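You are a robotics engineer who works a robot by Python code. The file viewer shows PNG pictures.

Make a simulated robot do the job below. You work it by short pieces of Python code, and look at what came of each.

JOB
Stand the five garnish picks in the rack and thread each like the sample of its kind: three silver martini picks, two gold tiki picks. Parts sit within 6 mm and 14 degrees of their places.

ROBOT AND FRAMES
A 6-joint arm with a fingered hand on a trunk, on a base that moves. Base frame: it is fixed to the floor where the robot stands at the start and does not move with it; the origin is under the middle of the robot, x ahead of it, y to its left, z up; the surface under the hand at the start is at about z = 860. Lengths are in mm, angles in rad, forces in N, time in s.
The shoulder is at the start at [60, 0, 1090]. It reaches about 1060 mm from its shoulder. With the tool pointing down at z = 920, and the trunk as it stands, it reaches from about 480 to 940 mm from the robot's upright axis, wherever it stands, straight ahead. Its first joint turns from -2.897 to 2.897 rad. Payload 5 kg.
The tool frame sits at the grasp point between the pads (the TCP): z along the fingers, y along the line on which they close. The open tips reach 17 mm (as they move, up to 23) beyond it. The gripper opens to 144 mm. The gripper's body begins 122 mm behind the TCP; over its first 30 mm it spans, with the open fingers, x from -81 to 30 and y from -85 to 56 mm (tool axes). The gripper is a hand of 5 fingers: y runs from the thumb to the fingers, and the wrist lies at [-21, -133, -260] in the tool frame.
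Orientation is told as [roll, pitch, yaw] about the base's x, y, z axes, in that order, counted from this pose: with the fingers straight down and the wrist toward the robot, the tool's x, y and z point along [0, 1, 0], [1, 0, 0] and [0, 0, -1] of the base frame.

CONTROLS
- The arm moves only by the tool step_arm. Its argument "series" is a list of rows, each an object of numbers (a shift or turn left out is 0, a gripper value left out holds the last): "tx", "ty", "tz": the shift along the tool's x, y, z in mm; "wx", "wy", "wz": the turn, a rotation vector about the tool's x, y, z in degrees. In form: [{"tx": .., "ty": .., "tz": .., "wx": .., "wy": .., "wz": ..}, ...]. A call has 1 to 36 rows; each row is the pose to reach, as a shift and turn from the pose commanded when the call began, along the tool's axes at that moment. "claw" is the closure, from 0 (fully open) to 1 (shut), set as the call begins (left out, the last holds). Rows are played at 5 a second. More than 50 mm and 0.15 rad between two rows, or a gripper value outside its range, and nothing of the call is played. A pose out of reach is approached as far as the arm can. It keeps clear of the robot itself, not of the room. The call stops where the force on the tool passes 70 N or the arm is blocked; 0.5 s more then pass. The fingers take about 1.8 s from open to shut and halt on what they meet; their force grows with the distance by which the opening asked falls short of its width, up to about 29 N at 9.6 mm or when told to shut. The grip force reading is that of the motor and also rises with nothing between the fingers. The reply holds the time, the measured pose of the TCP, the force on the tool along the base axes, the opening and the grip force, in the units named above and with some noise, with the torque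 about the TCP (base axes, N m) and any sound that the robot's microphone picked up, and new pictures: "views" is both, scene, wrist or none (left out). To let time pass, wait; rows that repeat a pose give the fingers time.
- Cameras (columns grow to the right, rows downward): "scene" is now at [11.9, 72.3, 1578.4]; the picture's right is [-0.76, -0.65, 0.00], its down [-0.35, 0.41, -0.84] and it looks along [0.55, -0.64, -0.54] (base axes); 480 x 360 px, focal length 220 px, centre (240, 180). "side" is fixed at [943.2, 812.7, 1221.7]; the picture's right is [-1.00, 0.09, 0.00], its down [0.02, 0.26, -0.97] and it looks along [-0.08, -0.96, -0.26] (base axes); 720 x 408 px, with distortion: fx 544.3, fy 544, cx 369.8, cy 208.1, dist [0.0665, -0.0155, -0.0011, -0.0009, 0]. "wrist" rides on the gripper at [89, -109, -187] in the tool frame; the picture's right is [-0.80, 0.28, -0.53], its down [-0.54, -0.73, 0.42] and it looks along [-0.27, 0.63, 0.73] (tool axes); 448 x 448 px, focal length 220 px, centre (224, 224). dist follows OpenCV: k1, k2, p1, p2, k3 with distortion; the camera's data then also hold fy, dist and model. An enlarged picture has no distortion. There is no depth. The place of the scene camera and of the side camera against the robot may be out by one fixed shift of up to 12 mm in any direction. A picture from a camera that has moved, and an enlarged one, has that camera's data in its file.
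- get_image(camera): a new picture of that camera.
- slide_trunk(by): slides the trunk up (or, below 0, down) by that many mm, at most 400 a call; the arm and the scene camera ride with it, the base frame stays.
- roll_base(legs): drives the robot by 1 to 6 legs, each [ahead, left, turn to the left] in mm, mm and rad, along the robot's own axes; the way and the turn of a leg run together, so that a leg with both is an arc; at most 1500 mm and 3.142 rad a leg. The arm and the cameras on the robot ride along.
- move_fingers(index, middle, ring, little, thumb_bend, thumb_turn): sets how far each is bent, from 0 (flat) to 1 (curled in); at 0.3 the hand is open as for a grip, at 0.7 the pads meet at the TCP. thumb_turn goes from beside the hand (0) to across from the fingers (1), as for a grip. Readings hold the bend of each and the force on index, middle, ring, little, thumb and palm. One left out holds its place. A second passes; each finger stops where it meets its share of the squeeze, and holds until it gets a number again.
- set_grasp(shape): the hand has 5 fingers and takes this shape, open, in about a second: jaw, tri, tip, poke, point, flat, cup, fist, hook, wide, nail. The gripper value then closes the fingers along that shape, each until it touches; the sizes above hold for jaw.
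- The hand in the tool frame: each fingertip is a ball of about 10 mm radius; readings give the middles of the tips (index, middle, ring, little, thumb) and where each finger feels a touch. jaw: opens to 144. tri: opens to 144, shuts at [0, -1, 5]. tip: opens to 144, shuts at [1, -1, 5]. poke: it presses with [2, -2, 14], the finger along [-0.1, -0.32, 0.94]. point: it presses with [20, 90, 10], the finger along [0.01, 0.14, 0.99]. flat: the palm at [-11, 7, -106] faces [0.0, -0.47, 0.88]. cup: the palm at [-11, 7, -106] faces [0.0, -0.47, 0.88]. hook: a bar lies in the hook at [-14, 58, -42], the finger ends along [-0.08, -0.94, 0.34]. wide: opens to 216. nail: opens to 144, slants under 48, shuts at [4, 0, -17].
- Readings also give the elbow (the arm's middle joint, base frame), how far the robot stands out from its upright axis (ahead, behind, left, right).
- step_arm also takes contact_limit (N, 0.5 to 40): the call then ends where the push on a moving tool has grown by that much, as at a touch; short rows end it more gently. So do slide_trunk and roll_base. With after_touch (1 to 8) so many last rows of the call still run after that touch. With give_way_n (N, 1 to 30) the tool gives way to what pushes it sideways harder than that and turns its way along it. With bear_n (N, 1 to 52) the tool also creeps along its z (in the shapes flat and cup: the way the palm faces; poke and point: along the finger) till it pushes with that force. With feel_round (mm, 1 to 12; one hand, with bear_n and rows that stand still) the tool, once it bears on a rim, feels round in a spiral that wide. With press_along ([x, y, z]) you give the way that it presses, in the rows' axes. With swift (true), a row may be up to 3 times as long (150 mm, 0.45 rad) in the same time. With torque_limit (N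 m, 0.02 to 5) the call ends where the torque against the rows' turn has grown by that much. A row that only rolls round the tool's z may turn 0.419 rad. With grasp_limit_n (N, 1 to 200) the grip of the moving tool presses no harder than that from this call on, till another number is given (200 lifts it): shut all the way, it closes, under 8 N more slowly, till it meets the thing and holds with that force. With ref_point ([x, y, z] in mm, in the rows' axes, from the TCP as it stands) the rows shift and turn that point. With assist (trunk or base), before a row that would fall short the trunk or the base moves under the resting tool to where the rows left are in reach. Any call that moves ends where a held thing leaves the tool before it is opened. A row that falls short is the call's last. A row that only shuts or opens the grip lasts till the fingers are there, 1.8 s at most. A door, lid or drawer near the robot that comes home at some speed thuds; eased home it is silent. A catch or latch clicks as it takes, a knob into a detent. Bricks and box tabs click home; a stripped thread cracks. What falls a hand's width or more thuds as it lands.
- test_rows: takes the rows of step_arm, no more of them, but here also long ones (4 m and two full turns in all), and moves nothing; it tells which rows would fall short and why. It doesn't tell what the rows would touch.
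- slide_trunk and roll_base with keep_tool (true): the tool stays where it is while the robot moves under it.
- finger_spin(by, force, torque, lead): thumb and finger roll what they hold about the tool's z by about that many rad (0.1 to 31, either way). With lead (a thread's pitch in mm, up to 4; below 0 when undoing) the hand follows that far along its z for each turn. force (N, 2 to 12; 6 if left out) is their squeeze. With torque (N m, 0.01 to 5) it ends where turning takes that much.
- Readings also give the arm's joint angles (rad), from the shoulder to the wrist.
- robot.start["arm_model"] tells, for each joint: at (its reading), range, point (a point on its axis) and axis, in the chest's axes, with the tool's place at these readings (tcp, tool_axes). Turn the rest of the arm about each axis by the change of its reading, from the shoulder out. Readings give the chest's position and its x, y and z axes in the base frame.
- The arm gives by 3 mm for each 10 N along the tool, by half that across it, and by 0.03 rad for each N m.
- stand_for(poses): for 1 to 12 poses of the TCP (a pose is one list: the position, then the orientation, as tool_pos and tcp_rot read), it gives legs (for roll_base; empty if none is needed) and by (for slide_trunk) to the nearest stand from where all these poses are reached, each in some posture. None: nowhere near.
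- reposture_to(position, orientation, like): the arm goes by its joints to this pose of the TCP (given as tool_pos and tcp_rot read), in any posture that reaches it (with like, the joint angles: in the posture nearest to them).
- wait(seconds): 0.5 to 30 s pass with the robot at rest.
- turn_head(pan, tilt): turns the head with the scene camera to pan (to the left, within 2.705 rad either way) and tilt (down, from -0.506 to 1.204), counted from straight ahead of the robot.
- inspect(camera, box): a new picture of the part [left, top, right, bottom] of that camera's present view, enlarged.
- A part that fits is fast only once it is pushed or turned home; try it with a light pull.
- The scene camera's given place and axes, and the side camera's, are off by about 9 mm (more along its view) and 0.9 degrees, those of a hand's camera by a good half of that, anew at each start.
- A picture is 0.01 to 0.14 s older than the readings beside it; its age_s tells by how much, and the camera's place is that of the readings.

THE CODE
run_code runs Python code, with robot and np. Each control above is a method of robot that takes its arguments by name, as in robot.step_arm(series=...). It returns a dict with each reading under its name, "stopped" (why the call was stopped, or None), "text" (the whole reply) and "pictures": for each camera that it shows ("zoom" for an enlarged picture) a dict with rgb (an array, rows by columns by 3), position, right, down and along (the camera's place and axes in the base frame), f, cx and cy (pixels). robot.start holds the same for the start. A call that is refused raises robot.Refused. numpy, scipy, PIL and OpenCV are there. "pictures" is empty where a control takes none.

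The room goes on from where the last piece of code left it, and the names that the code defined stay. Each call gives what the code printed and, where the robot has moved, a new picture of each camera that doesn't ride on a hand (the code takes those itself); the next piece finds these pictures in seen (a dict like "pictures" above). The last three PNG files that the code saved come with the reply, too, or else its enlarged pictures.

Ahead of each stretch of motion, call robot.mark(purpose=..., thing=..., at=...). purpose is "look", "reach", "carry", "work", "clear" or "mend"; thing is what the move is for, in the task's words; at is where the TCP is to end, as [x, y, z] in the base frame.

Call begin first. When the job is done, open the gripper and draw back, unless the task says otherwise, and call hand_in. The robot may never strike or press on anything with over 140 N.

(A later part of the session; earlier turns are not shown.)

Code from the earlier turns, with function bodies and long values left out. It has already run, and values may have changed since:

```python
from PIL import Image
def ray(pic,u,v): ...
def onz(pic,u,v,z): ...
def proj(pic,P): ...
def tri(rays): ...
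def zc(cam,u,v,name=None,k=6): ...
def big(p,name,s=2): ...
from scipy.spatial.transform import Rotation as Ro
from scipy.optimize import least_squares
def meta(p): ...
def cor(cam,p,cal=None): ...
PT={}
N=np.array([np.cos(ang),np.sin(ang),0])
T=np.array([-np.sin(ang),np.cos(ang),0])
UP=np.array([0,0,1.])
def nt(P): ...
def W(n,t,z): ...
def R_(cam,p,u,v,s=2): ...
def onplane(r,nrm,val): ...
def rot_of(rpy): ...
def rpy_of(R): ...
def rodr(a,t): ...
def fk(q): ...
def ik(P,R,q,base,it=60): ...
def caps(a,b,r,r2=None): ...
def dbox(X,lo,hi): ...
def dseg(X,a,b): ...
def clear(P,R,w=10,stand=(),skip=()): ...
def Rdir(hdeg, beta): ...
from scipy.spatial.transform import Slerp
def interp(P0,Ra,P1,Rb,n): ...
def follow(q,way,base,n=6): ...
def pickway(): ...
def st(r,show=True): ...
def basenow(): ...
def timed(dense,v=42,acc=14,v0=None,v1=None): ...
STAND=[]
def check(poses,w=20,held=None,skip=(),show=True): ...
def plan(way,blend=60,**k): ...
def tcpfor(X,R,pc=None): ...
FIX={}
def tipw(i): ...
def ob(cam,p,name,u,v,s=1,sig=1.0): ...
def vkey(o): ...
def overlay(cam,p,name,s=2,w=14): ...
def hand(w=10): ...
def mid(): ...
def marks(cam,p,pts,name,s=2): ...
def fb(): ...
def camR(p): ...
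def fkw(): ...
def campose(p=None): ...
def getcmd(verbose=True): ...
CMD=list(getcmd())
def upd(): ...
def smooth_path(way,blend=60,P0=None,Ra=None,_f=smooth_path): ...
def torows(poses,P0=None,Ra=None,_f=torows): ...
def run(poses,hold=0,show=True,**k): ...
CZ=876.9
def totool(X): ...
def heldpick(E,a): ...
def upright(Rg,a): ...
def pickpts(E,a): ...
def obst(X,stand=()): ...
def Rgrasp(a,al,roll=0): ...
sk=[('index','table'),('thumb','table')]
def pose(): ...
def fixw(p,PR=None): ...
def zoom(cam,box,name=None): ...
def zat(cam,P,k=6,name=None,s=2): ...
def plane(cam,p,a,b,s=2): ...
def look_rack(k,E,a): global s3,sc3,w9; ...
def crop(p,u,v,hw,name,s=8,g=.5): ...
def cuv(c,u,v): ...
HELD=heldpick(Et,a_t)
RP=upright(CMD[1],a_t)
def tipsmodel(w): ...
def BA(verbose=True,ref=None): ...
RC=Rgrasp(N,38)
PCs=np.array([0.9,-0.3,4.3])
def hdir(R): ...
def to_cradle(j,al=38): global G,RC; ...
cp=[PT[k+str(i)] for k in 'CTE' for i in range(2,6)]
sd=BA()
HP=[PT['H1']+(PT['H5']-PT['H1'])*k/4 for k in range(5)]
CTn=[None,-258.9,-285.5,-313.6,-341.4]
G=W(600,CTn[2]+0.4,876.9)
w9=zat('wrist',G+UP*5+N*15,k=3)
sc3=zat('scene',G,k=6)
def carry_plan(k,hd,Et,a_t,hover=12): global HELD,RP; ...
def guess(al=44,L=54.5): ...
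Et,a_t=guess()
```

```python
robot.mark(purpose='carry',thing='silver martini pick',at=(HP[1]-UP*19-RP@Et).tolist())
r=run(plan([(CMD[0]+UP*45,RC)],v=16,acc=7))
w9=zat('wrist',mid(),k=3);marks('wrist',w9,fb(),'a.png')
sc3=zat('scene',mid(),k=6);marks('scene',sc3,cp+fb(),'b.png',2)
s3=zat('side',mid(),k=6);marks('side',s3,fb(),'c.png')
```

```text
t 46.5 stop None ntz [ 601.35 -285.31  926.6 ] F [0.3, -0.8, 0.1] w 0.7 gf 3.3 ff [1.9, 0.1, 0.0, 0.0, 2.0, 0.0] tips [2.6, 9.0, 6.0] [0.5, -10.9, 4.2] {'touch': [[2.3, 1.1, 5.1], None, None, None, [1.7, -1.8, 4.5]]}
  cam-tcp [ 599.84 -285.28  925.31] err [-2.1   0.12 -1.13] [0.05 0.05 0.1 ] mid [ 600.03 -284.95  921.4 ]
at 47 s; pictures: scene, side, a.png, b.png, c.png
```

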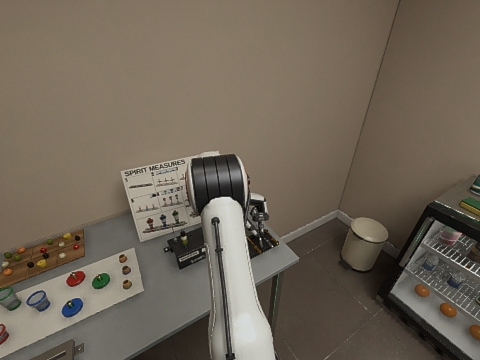

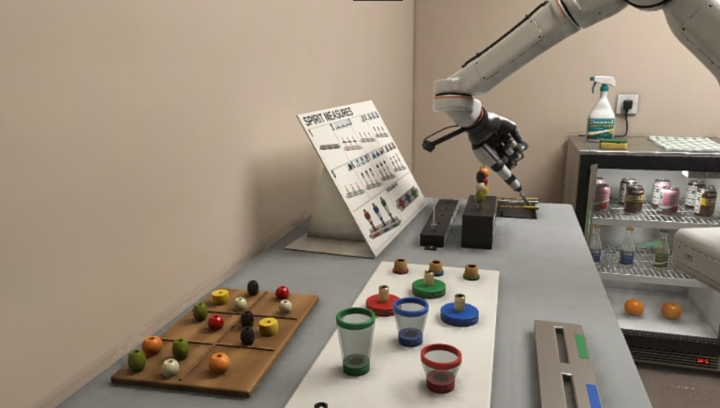

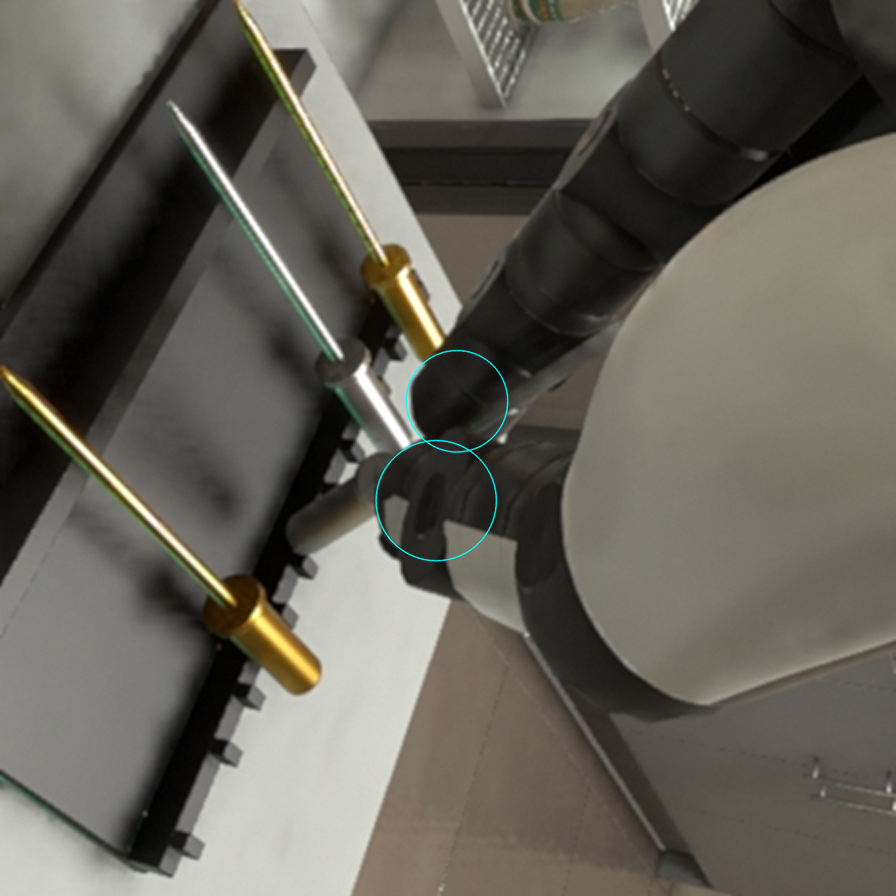

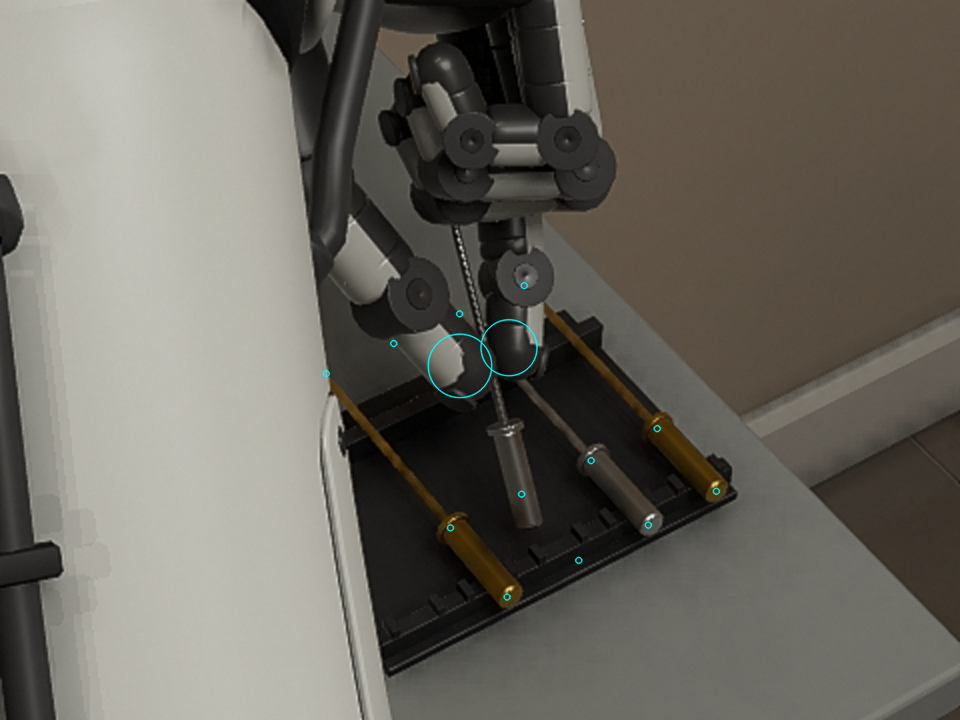

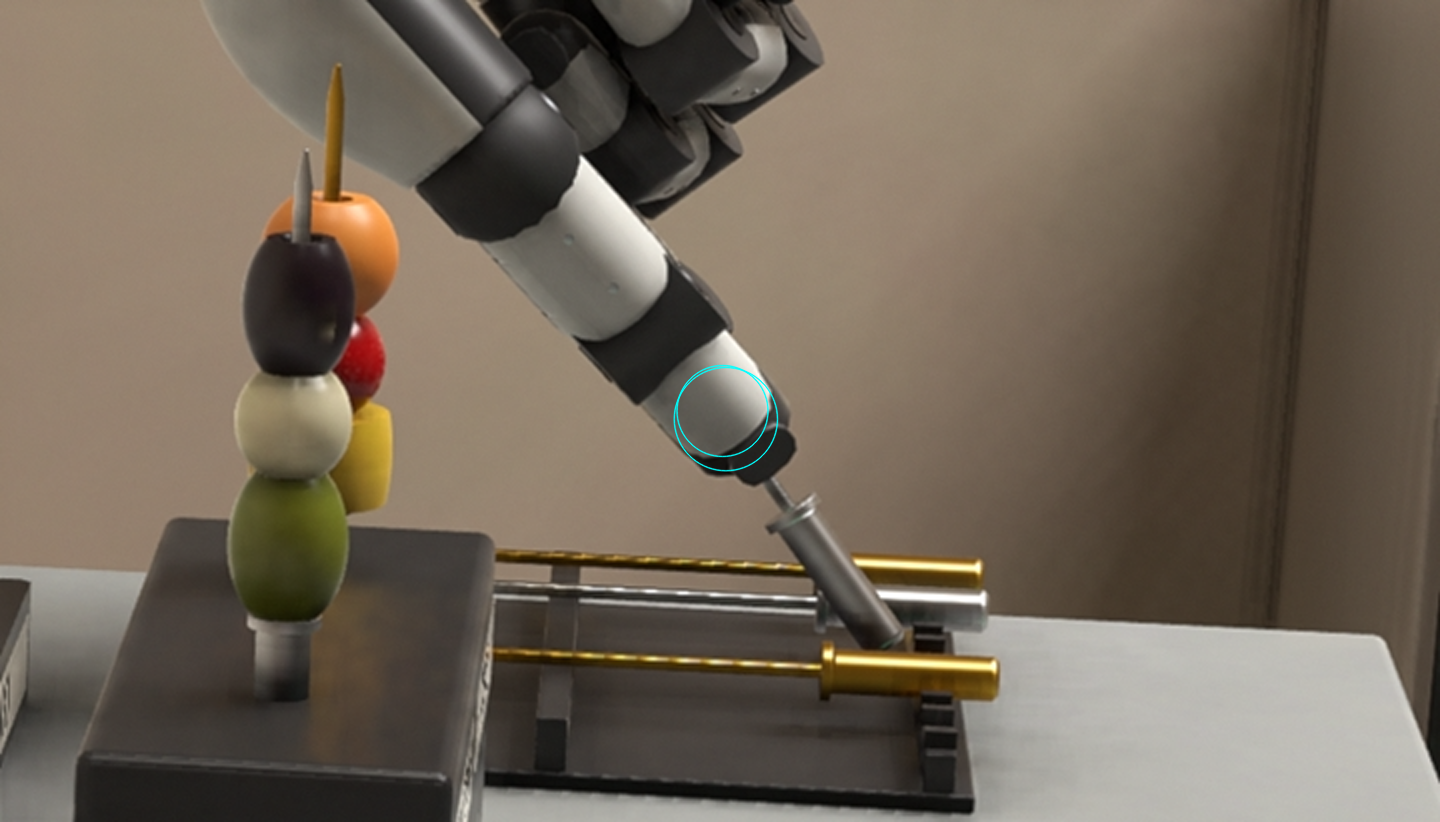

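```python
Cp,e1=tri([R_('side',s3,794,514),R_('scene',sc3,506,431)]);Ep,e2=tri([R_('side',s3,884,641),R_('scene',sc3,528,519),R_('wrist',w9,300,535)])
print(totool(Cp),totool(Ep),e1,e2,nt(Ep))
n1,_=plane('scene',sc3,(456,228),(503,420));n2,_=plane('side',s3,(772,484),(884,641));a_=np.cross(n1,n2);a_/=np.linalg.norm(a_)*np.sign(a_[2])
a_t=CMD[1].T@a_;Et=totool(Cp)-a_t*32;print(a_t,Et,Et+a_t*54.5,Et+a_t*111)
def carry_plan(k,hd,Et,a_t,hover=12,lift=40):
    global RP,HELD
    HELD=heldpick(Et,a_t);be=np.degrees(np.arctan2(a_t[0],-a_t[2]));RP=upright(Rdir(hd,be),a_t);Rm=Slerp([0,1],Ro.from_matrix([CMD[1],RP]));n0=nt(CMD[0]);tk=nt(HP[k])[1]
    way=[(CMD[0]+UP*lift,CMD[1],25),(W(650,n0[1]+10,1000),Rm(.3).as_matrix()),(W(745,min(tk-40,-150),1012),Rm(.85).as_matrix()),(HP[k]+UP*42-RP@Et,RP,20),(HP[k]+UP*hover-RP@Et,RP)]
    pp=plan(way,v=36,acc=9,v1=8);check(pp,w=3,held=HELD);print(clear(HP[k]-UP*19-RP@Et,RP,14,STAND)[:3]);return pp
for hd in (80,90,100): pp=carry_plan(1,hd,Et,a_t)
```

```text
[ 1.87 -1.9  30.14] [ 2.4  -4.86 60.57] [0.3210667405692368, 0.3210667405693264] [0.5482874729559197, 0.9662778841875558, 0.6633387646490794] [ 566.54 -280.54  877.24]
[-0.    0.09 -1.  ] [ 2.   -4.84 62.  ] [1.77 0.16 7.73] [  1.53   5.35 -48.53]
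rows 20 ikerr 0.0 sv 21 dj 0.16 clear [(24.2, 'thumb', 'sm', 19), (27.4, 'thumb', 'sm', 18)] held [(9.4, 'rack', 19), (14.2, 'rack', 18), (18.5, 'table', 0)] q [ 0.52  0.17  2.08 -0.05  0.18 -0.05]
[(7.9, 'thumb', 'sm'), (16.1, 'thumb', 'block'), (25.1, 'thumb', 'rack')]
rows 21 ikerr 0.0 sv 30 dj 0.24 clear [(29.0, 'thumb', 'sm', 20), (32.3, 'thumb', 'sm', 19)] held [(9.4, 'rack', 20), (14.3, 'rack', 19), (18.6, 'table', 0)] q [ 0.58  0.18  2.06  0.67  0.27 -0.97]
[(14.1, 'thumb', 'sm'), (15.8, 'thumb', 'block'), (22.4, 'thumb', 'st')]
rows 22 ikerr 0.0 sv 47 dj 0.27 clear [(29.0, 'thumb', 'st', 21), (31.6, 'thumb', 'st', 20)] held [(9.4, 'rack', 21), (14.4, 'rack', 20), (18.7, 'table', 0)] q [ 0.64  0.22  2.02  0.84  0.44 -1.39]
[(14.6, 'thumb', 'st'), (16.3, 'thumb', 'block'), (22.6, 'thumb', 'sm')]
at 47 s; pictures: none, as the robot has not moved
```

```python
for hd in (110,125,140,30,0): print(hd);pp=carry_plan(1,hd,Et,a_t)
```

```text
110
rows 24 ikerr 0.0 sv 66 dj 0.26 clear [(25.7, 'thumb', 'st', 23), (27.4, 'thumb', 'st', 22)] held [(9.4, 'rack', 23), (14.1, 'rack', 22), (18.4, 'table', 0)] q [ 0.68  0.26  1.96  0.84  0.61 -1.63]
[(9.5, 'thumb', 'st'), (17.6, 'thumb', 'block'), (25.1, 'thumb', 'rack')]
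125
rows 26 ikerr 0.0 sv 75 dj 0.24 clear [(25.6, 'thumb', 'st', 25), (27.3, 'thumb', 'st', 24)] held [(9.4, 'rack', 25), (14.2, 'rack', 24), (18.5, 'table', 0)] q [ 0.73  0.34  1.84  0.73  0.88 -1.89]
[(9.3, 'thumb', 'st'), (21.1, 'thumb', 'block'), (22.8, 'index', 'p0')]
140
rows 28 ikerr 0.0 sv 82 dj 0.23 clear [(24.8, 'index', 'p0', 27), (25.8, 'index', 'p0', 26)] held [(9.4, 'rack', 27), (14.2, 'rack', 26), (18.6, 'table', 0)] q [ 0.75  0.44  1.7   0.58  1.14 -2.11]
[(13.7, 'index', 'p0'), (15.1, 'thumb', 'st'), (25.1, 'thumb', 'rack')]
30
rows 15 ikerr 0.0 sv 100 dj 0.11 clear [(21.3, 'thumb', 'p0', 14), (22.8, 'thumb', 'p0', 13)] held [(9.4, 'rack', 14), (14.3, 'rack', 13), (18.7, 'table', 0)] q [ 0.26  0.3   1.9  -1.22  0.98  1.5 ]
[(14.2, 'thumb', 'p0'), (15.5, 'curl', 'st'), (25.1, 'thumb', 'rack')]
0
rows 15 ikerr 0.0 sv 99 dj 0.1 clear [(10.3, 'curl', 'st', 14), (11.2, 'curl', 'st', 13)] held [(9.4, 'rack', 14), (14.1, 'rack', 13), (18.4, 'table', 0)] q [ 0.21  0.5   1.61 -1.21  1.5   1.59]
[(-8.3, 'thumb', 'p0'), (-1.8, 'curl', 'st'), (16.2, 'curl', 'sm')]
at 47 s; pictures: none, as the robot has not moved
```

```python
best=None
for hd in (35,40,45,50):
    be=np.degrees(np.arctan2(a_t[0],-a_t[2]));R=upright(Rdir(hd,be),a_t);c_=clear(HP[1]-UP*19-R@Et,R,14,STAND)[:2];print(hd,c_)
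    if best is None or c_[0][0]>best[0]: best=(c_[0][0],hd)
pp=carry_plan(1,best[1],Et,a_t)
robot.mark(purpose='carry',thing='silver martini pick',at=(HP[1]-UP*19-RP@Et).tolist())
r=run(pp,claw=1.0,grasp_limit_n=5)
look_rack(1,Et,a_t)
```

```text
35 [(17.0, 'curl', 'st'), (18.6, 'thumb', 'p0')]
40 [(16.5, 'thumb', 'sm'), (17.3, 'curl', 'st')]
45 [(12.5, 'thumb', 'sm'), (17.1, 'curl', 'st')]
50 [(9.2, 'thumb', 'sm'), (17.6, 'curl', 'st')]
rows 16 ikerr 0.0 sv 93 dj 0.11 clear [(23.6, 'curl', 'st', 15), (25.1, 'thumb', 'p0', 14)] held [(9.4, 'rack', 15), (13.9, 'rack', 14), (18.2, 'table', 0)] q [ 0.28  0.27  1.94 -1.22  0.89  1.47]
[(17.0, 'curl', 'st'), (18.6, 'thumb', 'p0'), (20.9, 'thumb', 'sm')]
t 50.8 stop None ntz [755.76 -55.07 957.8 ] F [-0.6, 0.5, -0.1] w 1.2 gf 3.3 ff [2.5, 0.0, 0.1, 0.0, 2.5, 0.0] tips [2.6, 9.0, 6.0] [0.8, -10.5, 3.8] {'touch': [[2.0, 1.0, 5.3], None, None, None, [2.3, -1.8, 4.5]]}
  cam-tcp [756.35 -54.27 959.14] err [-0.86  0.82  0.52] [0.25 0.2  0.04] mid [758.73 -54.26 953.65]
at 51 s; pictures: scene, side, a.png, b.png, c.png
```

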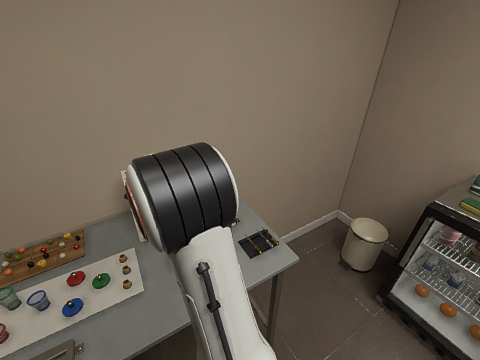

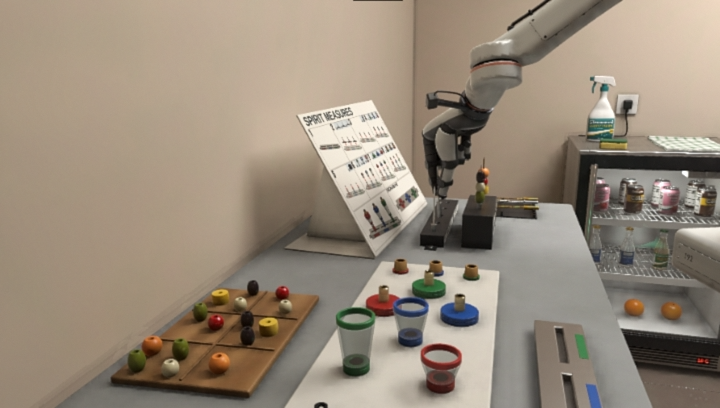

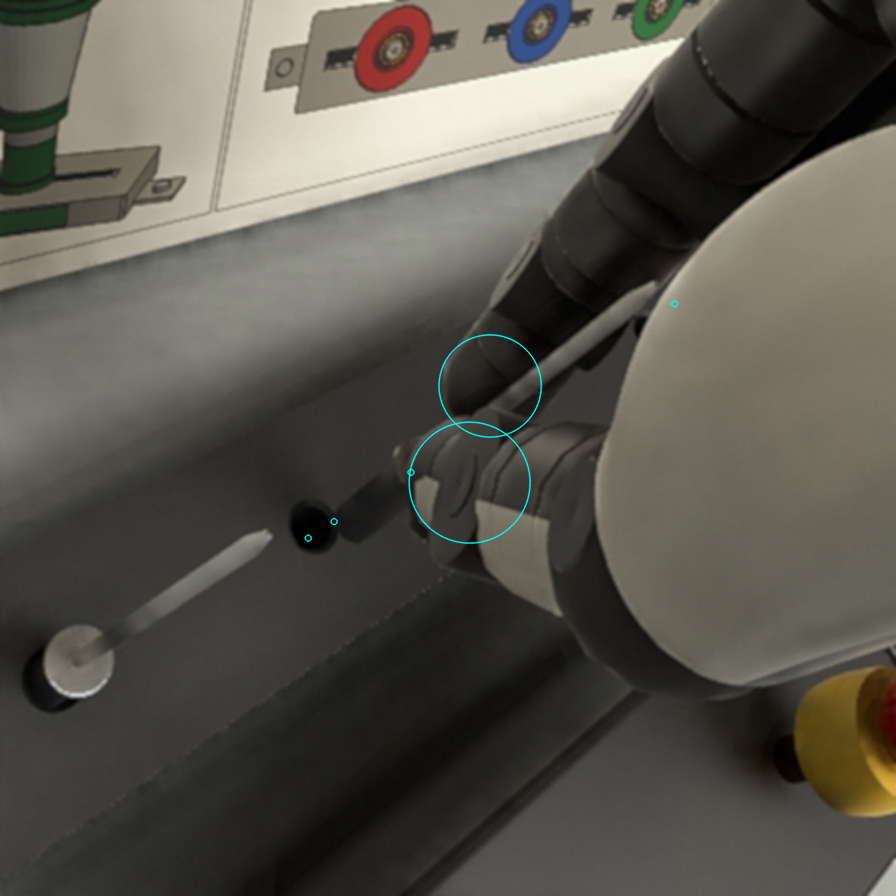

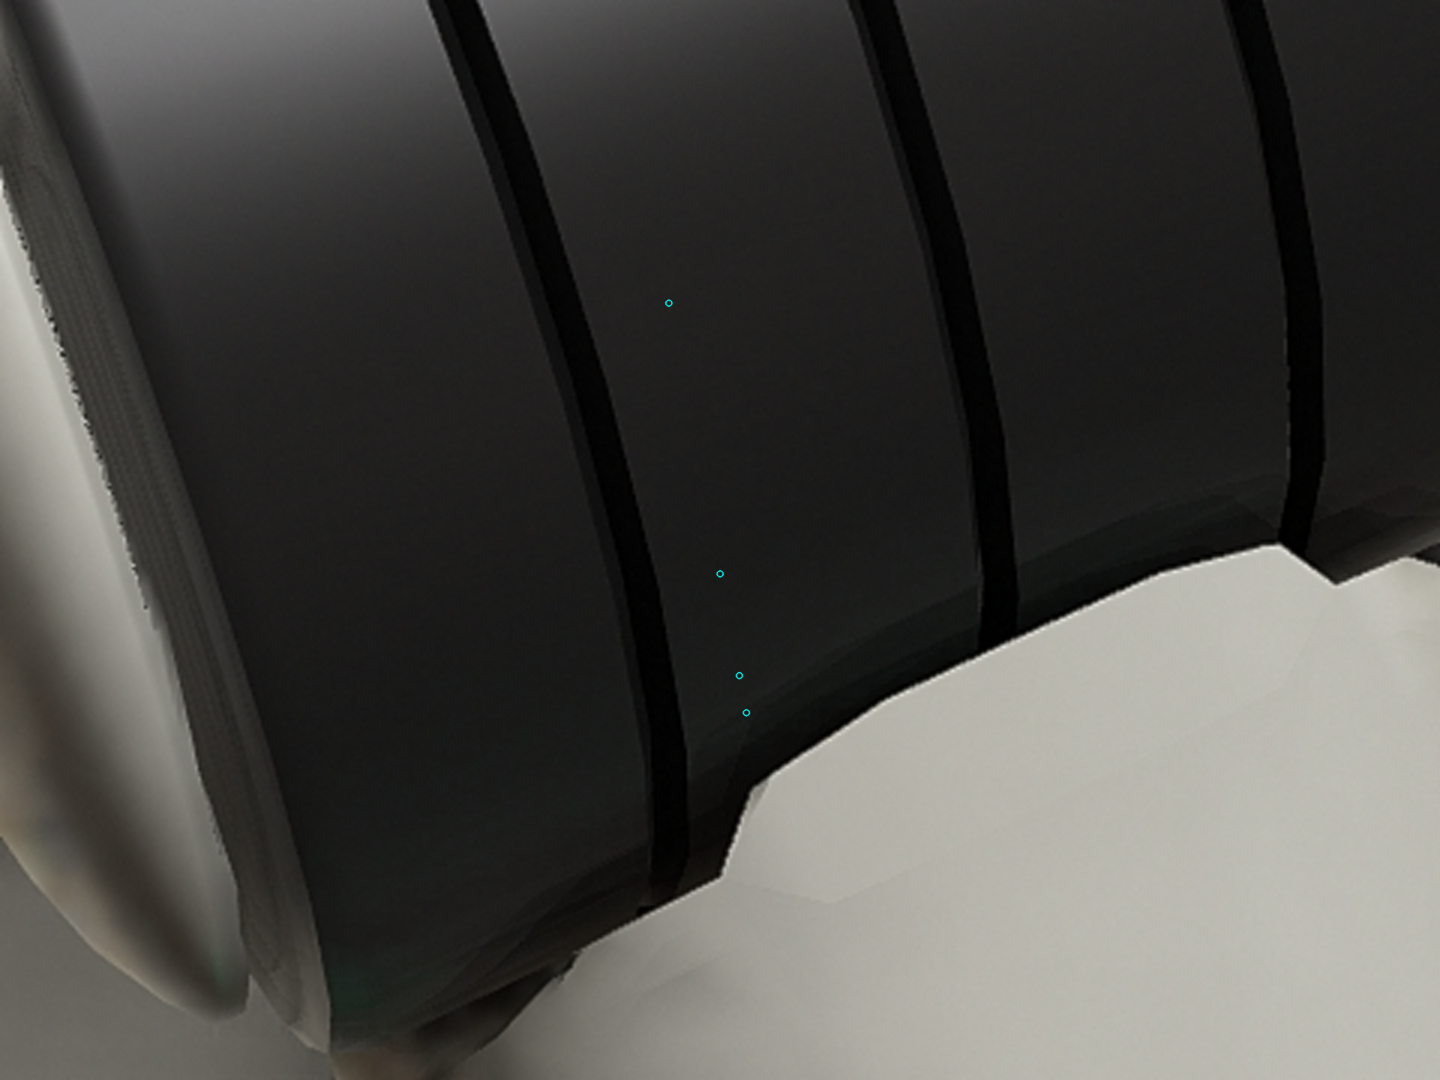

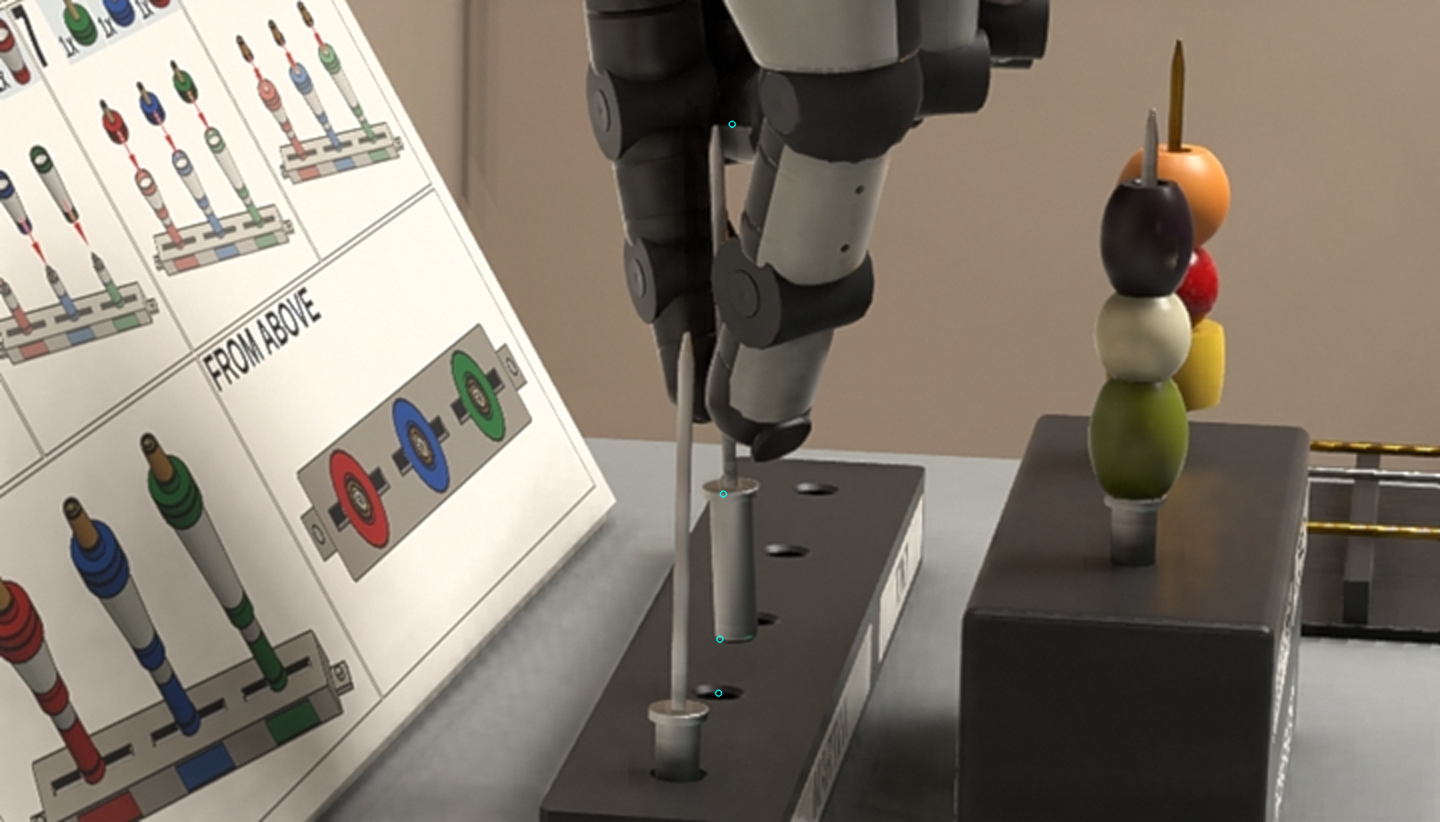

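```python
wf=fixw(robot.get_image(camera='wrist')['pictures']['wrist'])
kn=[PT[k] for k in ('P1','mtip','ttip','bolt','k1','k2','k3','T4','T5')]+HP
marks('wrist',wf,kn,'a.png',3)
wz=zat('wrist',HP[1]+UP*15,k=6);c1=crop(wz,224,224,140,'b.png',s=4,g=.45);print(c1)
for k in ('P1','mtip','ttip','bolt','k1','k2','k3'): print(k,proj(cor('wrist',wf),PT[k]))
```

```text
(84, 84, 4)
P1 [179.54 290.02]
mtip [295.97 378.42]
ttip [334.03 310.11]
bolt [ 98.96 340.49]
k1 [-273.92  484.65]
k2 [-230.68  620.09]
k3 [-230.34  827.61]
at 51 s; pictures: a.png, b.png
```

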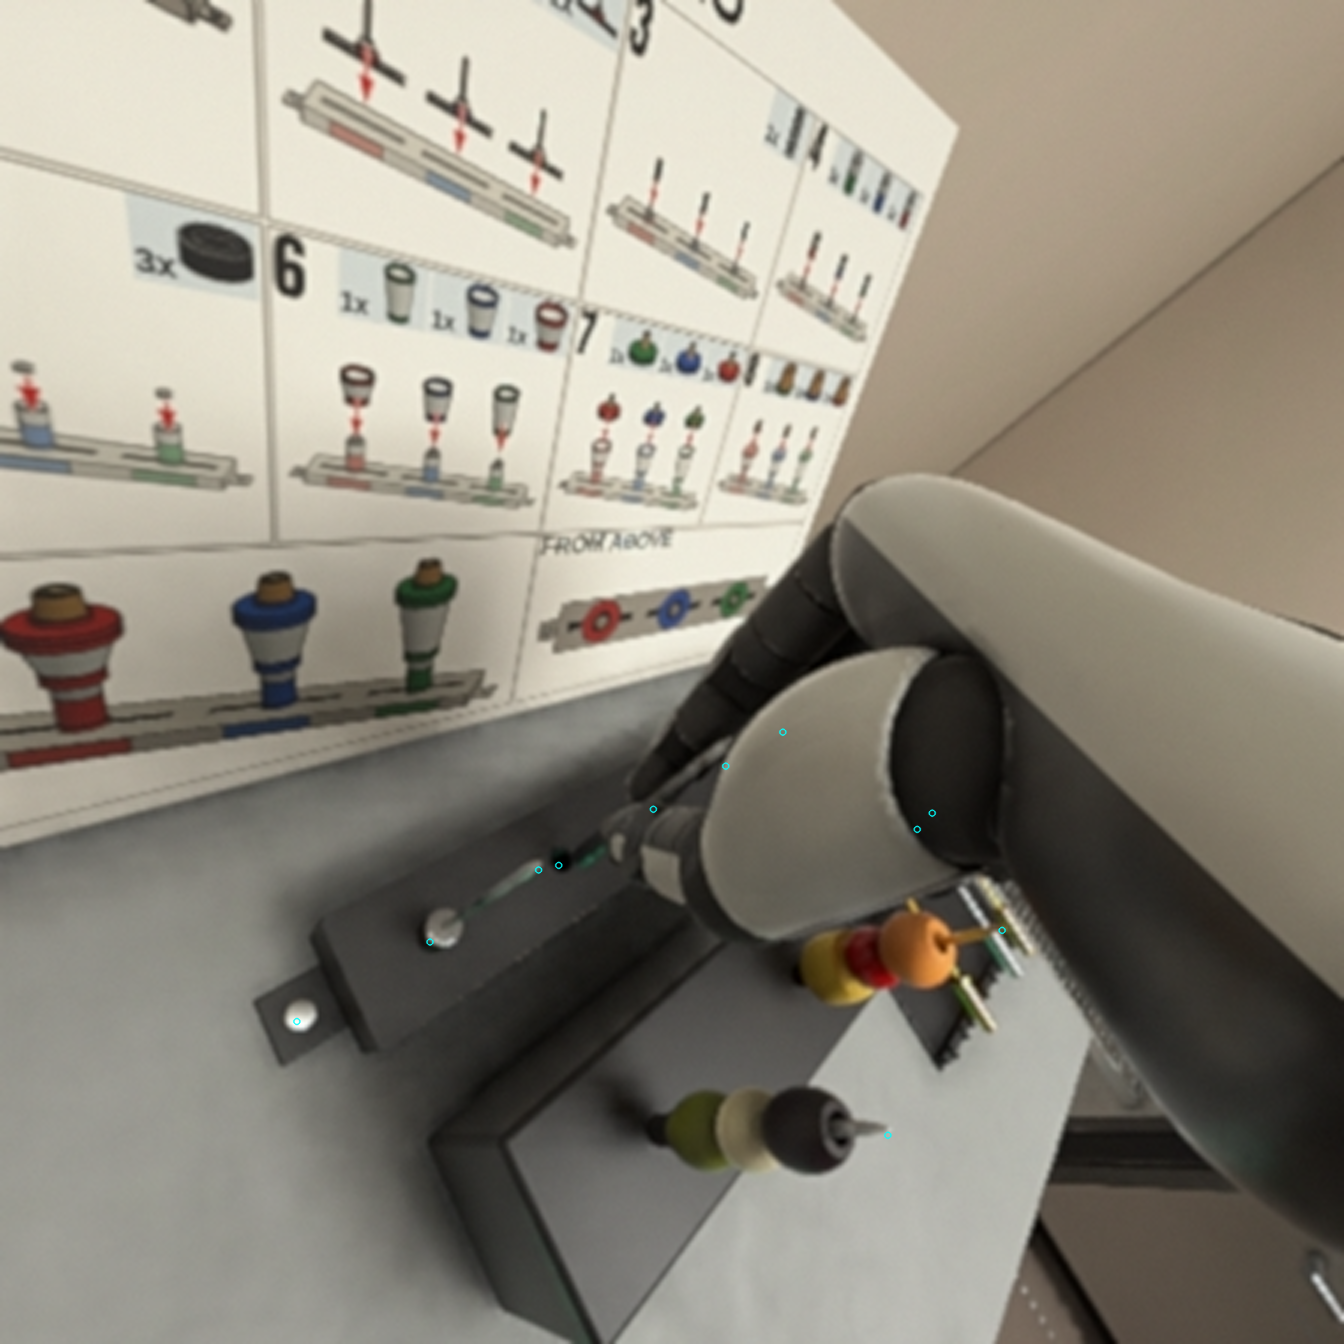

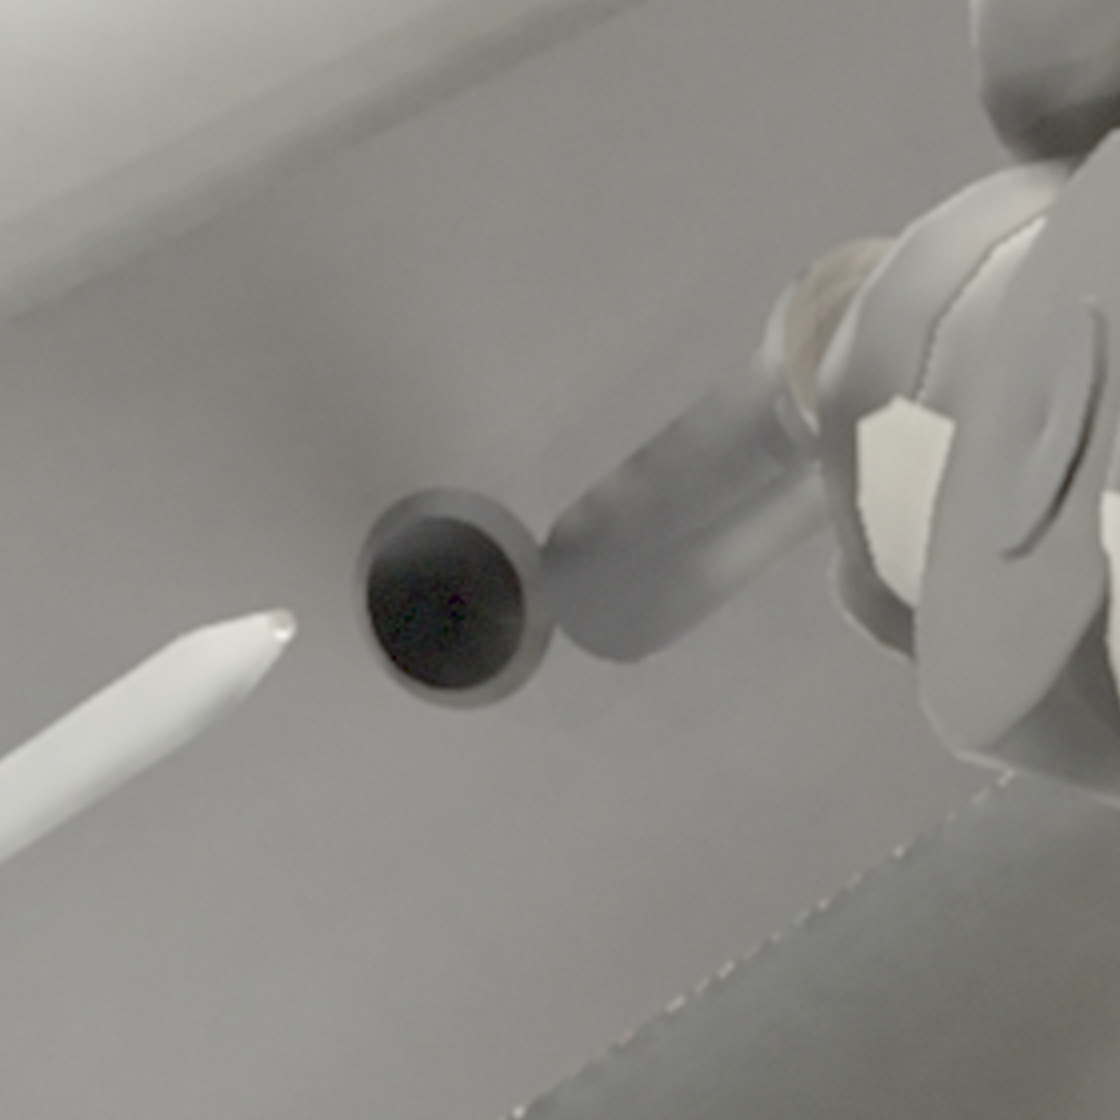

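```python
g=getcmd();print('tracked minus queried',nt(CMD[0]-g[0]),np.degrees(Ro.from_matrix(CMD[1]@g[1].T).as_rotvec()))
wa=zat('wrist',PT['mtip'],k=6);wb=zat('wrist',PT['ttip'],k=6);wc=zat('wrist',PT['bolt'],k=6)
Image.fromarray(np.hstack([wa['rgb'],wb['rgb'],wc['rgb']])).save('a.png')
```

```text
cmd [756.43 -55.03 958.31] minus cam [ 0.08 -0.76 -0.83] [-0.11 -0.17  0.02] res 0.9856651708754498 35
tracked minus queried [ 0.77 -0.06  0.31] [-0.14 -0.03 -0.06]
at 51 s; pictures: scene, side, a.png
```

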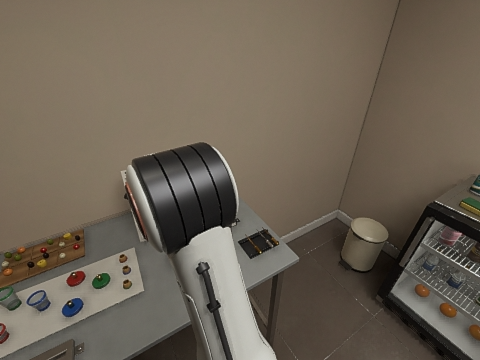

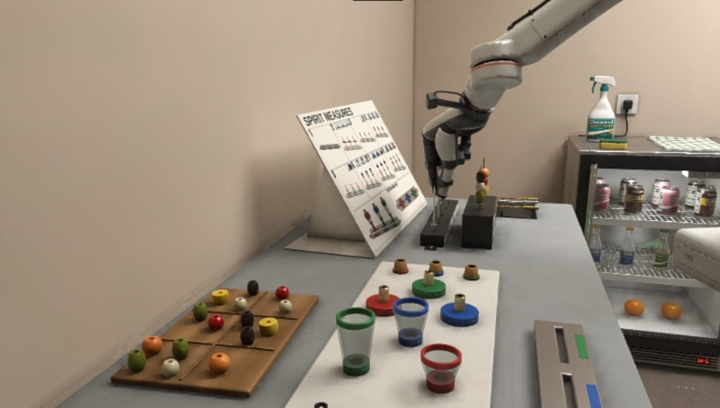

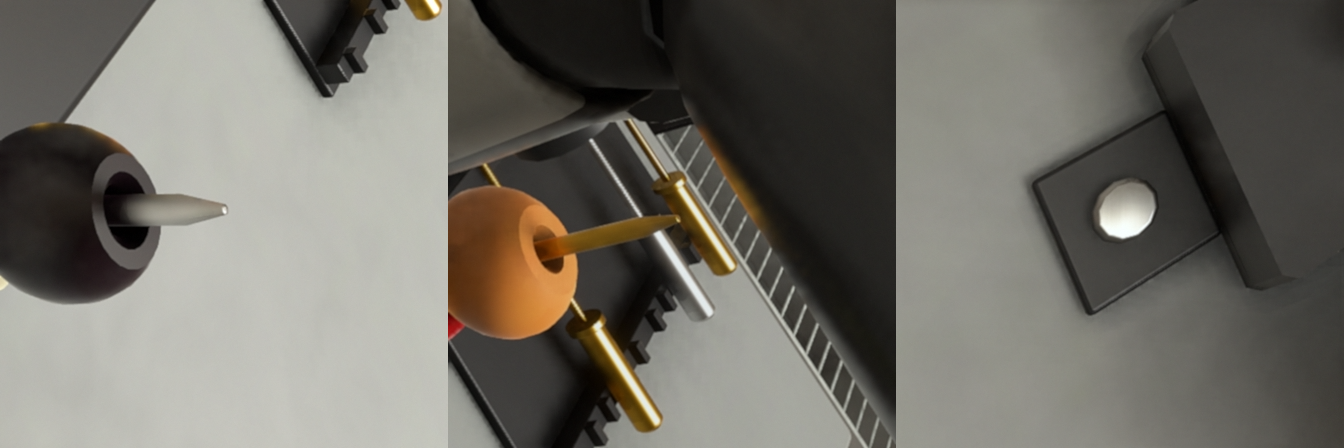

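```python
CMD[:]=g
wa,wb,wc,wz,w9=[fixw(x) for x in (wa,wb,wc,wz,w9)]
loc=[(wa,'mtip',226,210,1),(wb,'ttip',231,220,1),(wc,'bolt',230,209,1),(wz,'H2')+cuv(c1,458,598),(wz,'P1')+cuv(c1,283,625)]
for p,n,u,v,s_ in loc: ob('wrist',p,n,u,v,s_,1.5)
sd=BA();HP=[PT['H1']+(PT['H5']-PT['H1'])*k/4 for k in range(5)]
def localfit(loc,sp=1.0,sr=.005):
    # true hand pose near CMD from known points in wrist pictures
    def PR(x): return CMD[0]+x[:3],Ro.from_rotvec(x[3:]).as_matrix()@CMD[1]
    def f(x):
        r=[x[:3]/sp,x[3:]/sr]
        for p,n,u,v,s_ in loc:
            X=PT[n] if isinstance(n,str) else n;c_=cor('wrist',fixw(p,PR(x)));dist=(X-c_['position'])@c_['along']
            r.append((proj(c_,X)-[(u+.5)/s_,(v+.5)/s_])/p['f']*dist/.25)
        return np.concatenate(r)
    s=least_squares(f,np.zeros(6),x_scale=[1,1,1,.003,.003,.003]);print('true-cmd',nt(s.x[:3]),np.degrees(s.x[3:]),'res',np.round(s.fun[6:]*.25,1));return PR(s.x)
TP=localfit(loc)
Ep,e=tri([R_('wrist',fixw(wz,TP),*cuv(c1,627,575)),R_('side',s3,736,636)]);Tp,e2=tri([R_('wrist',fixw(w9,TP),657,285),R_('side',s3,715,124)])
Cp,e3=tri([R_('wrist',fixw(wz,TP),*cuv(c1,885,365)),R_('side',s3,731,487)])
print(nt(Ep),nt(Cp),nt(Tp),e,e2,e3,np.linalg.norm(Tp-Ep),'hole',nt(HP[1]),proj(cor('side',s3),HP[1])*2)
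```

```text
side [ 4.61  0.78 15.73] [ 0.25 -0.06  0.54] sd [2.25 1.65 3.6 ]
scene [ 0.15 11.92  7.77] [-0.01 -0.16  0.77] sd [2.49 2.51 2.36]
wrist [ 8.69 -1.52 -1.59] [-0.25 -0.37 -0.12] sd [0.53 0.5  0.9 ]
stands [[-0.12 -0.17 -0.64]] rms 0.35442595556194867 [('wrist', 'i2', [2.2, -0.2])]
good views [0.49, 0.14, 0.74]
true-cmd [-0.25  0.5  -0.63] [0.09 0.01 0.02] res [ 0.   0.   0.  -0.1  0.  -0.1 -0.1  0.2  0.   0.1]
[755.75 -57.92 896.75] [757.45 -54.75 930.29] [ 761.84  -51.29 1008.72] [0.15614494486367783, 0.15614494486362174] [0.19514386508213266, 0.1951438650820669] [0.1136722494268889, 0.11367224942670623] 112.32575290221395 hole [759.14 -55.48 884.62] [718.58 693.04]
at 51 s; pictures: none, as the robot has not moved
```

```python
def insert(k,Ew,Tp,depth=18):
    global Et,a_t,RP
    Et=totool(Ew);a_t=totool(Tp)-Et;a_t/=np.linalg.norm(a_t);RP=upright(CMD[1],a_t)
    pp=plan([(HP[k]+UP*5-RP@Et,RP,2),(HP[k]-UP*depth-RP@Et,RP)],v=4.5,acc=4);check(pp,w=3)
    return run(pp,contact_limit=2.5)
r=insert(1,Ep+T*.3,Tp)
s3=zat('side',HP[1]+UP*55,k=5);marks('side',s3,[HP[1],HP[1]+UP*14,HP[1]+UP*92.5],'c.png')
w9=zat('wrist',HP[1]+UP*45,k=3);marks('wrist',w9,[HP[1],HP[1]+UP*14,HP[1]+UP*92.5],'a.png')
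```

```text
rows 11 ikerr 0.0 sv 78 dj 0.02 clear [(11.0, 'curl', 'st', 10), (11.1, 'curl', 'st', 9)] held [] q [ 0.31  0.29  2.01 -1.25  0.74  1.64]
t 53.4 stop None ntz [758.14 -56.67 928.1 ] F [0.4, 0.2, 0.4] w 1.2 gf 2.7 ff [2.4, 0.0, 0.0, 0.1, 2.6, 0.1] tips [2.6, 9.0, 6.0] [0.8, -10.5, 3.8] {'touch': [[1.9, 0.7, 5.3], None, None, None, [1.8, -1.3, 4.5]]}
  cam-tcp [758.03 -56.7  928.84] err [ 1.56 -0.33  0.67] [0.15 0.07 0.13] mid [758.26 -55.25 923.35]
at 53 s; pictures: scene, side, c.png, a.png
```

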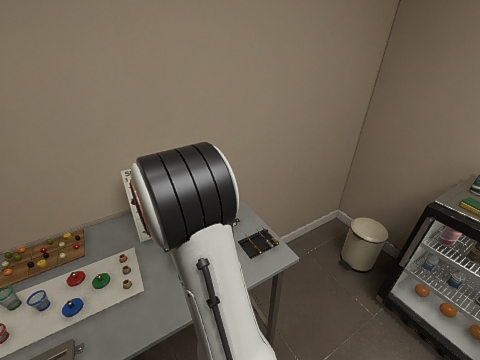

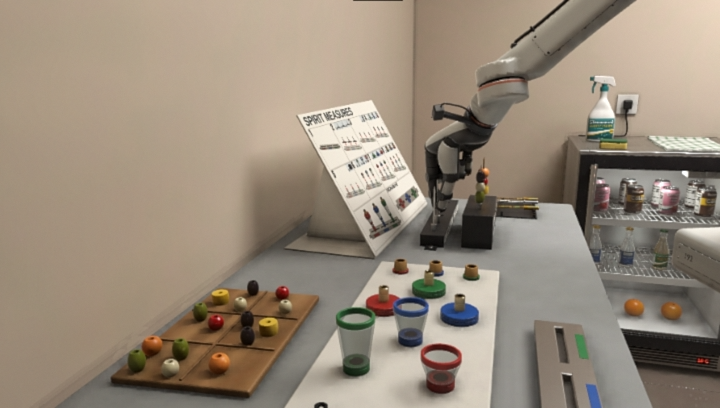

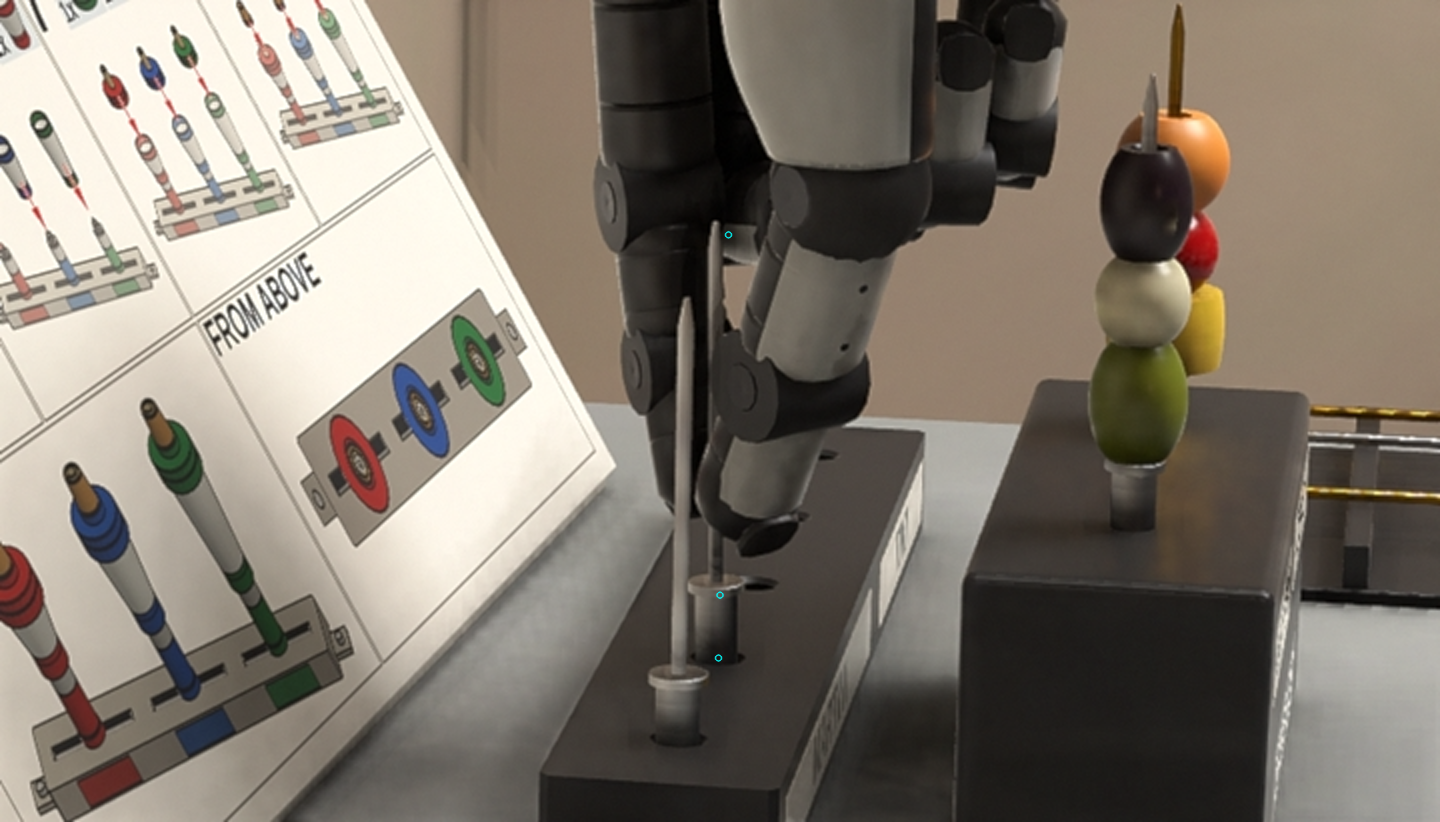

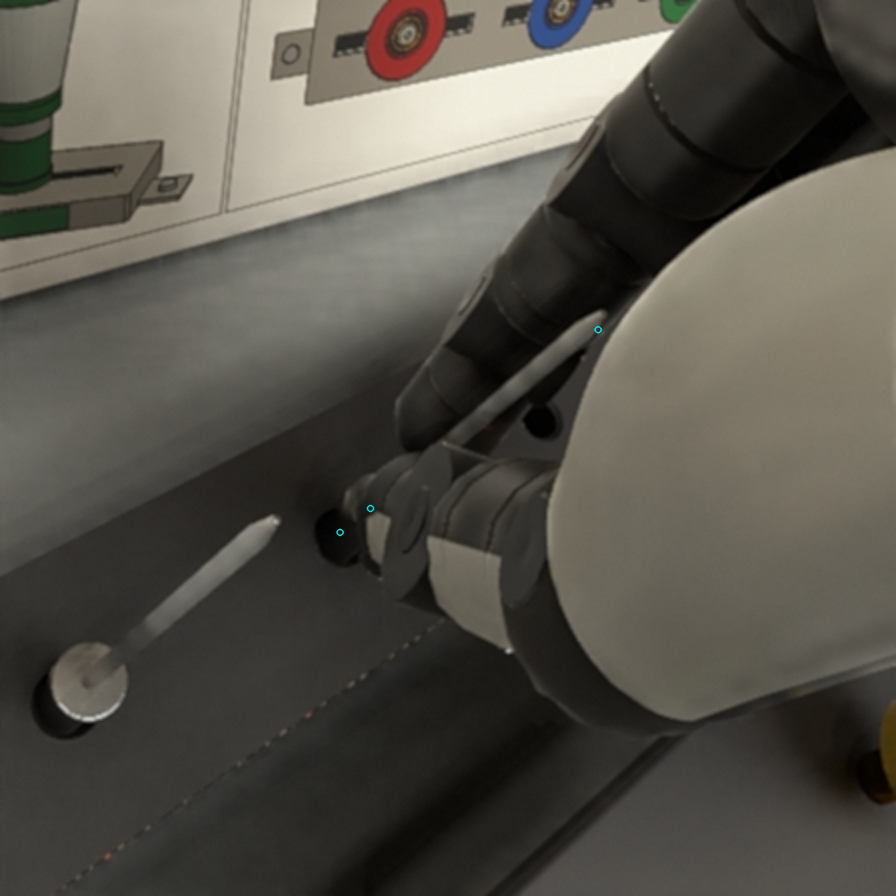

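```python
robot.mark(purpose='clear',thing='silver martini pick',at=(CMD[0]+UP*85).tolist())
r=run([(CMD[0]-UP*1.0,CMD[1])],claw=0.91)
STAND[:]=[0,1]
RC=Rgrasp(N,42,-4);G=W(597,CTn[3],CZ);PCs=np.array([1.2,-0.2,4.5])
Rm=Slerp([0,1],Ro.from_matrix([CMD[1],RC]));p1=CMD[0]+UP*100-CMD[1][:,0]*4
way=[(p1,CMD[1],20),(W(735,-165,1040),Rm(.15).as_matrix()),(W(620,CTn[3],985),Rm(.9).as_matrix()),(G+UP*50-RC@PCs,RC,20),(G+UP*16-RC@PCs,RC)]
pp=plan(way,v=42,acc=10,v1=8);check(pp[4:],w=14,skip=sk)
print([clear(P,R,14,STAND)[0] for P,R in pp[:8]])
s3=zat('side',HP[1]+UP*55,k=5);marks('side',s3,[HP[1],HP[1]+UP*14,HP[1]+UP*92.5],'c.png')
```

```text
t 54.1 stop None ntz [757.6  -56.64 928.2 ] F [0.7, -0.9, -0.5] w 3.1 gf 0.0 ff [0.0, 0.1, 0.1, 0.0, 0.0, 0.1] tips [1.5, 11.0, 6.4] [0.0, -13.5, 4.1] {}
  cam-tcp [757.2  -55.5  927.64] err [0.73 0.86 0.47] [0.06 0.18 0.12] mid [757.3  -55.49 921.91]
rows 13 ikerr 0.0 sv 97 dj 0.4 clear [(40.1, 'thumb', 'p1', 0), (46.8, 'thumb', 'st', 1)] held [] q [ 0.66  0.78  1.45 -1.45  1.78  0.83]
[(4.2, 'index', 'p1'), (4.3, 'index', 'p1'), (4.6, 'index', 'p1'), (17.6, 'thumb', 'p1'), (40.1, 'thumb', 'p1'), (46.8, 'thumb', 'st'), (48.8, 'thumb', 'st'), (59.6, 'thumb', 'st')]
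at 54 s; pictures: scene, side, c.png
```

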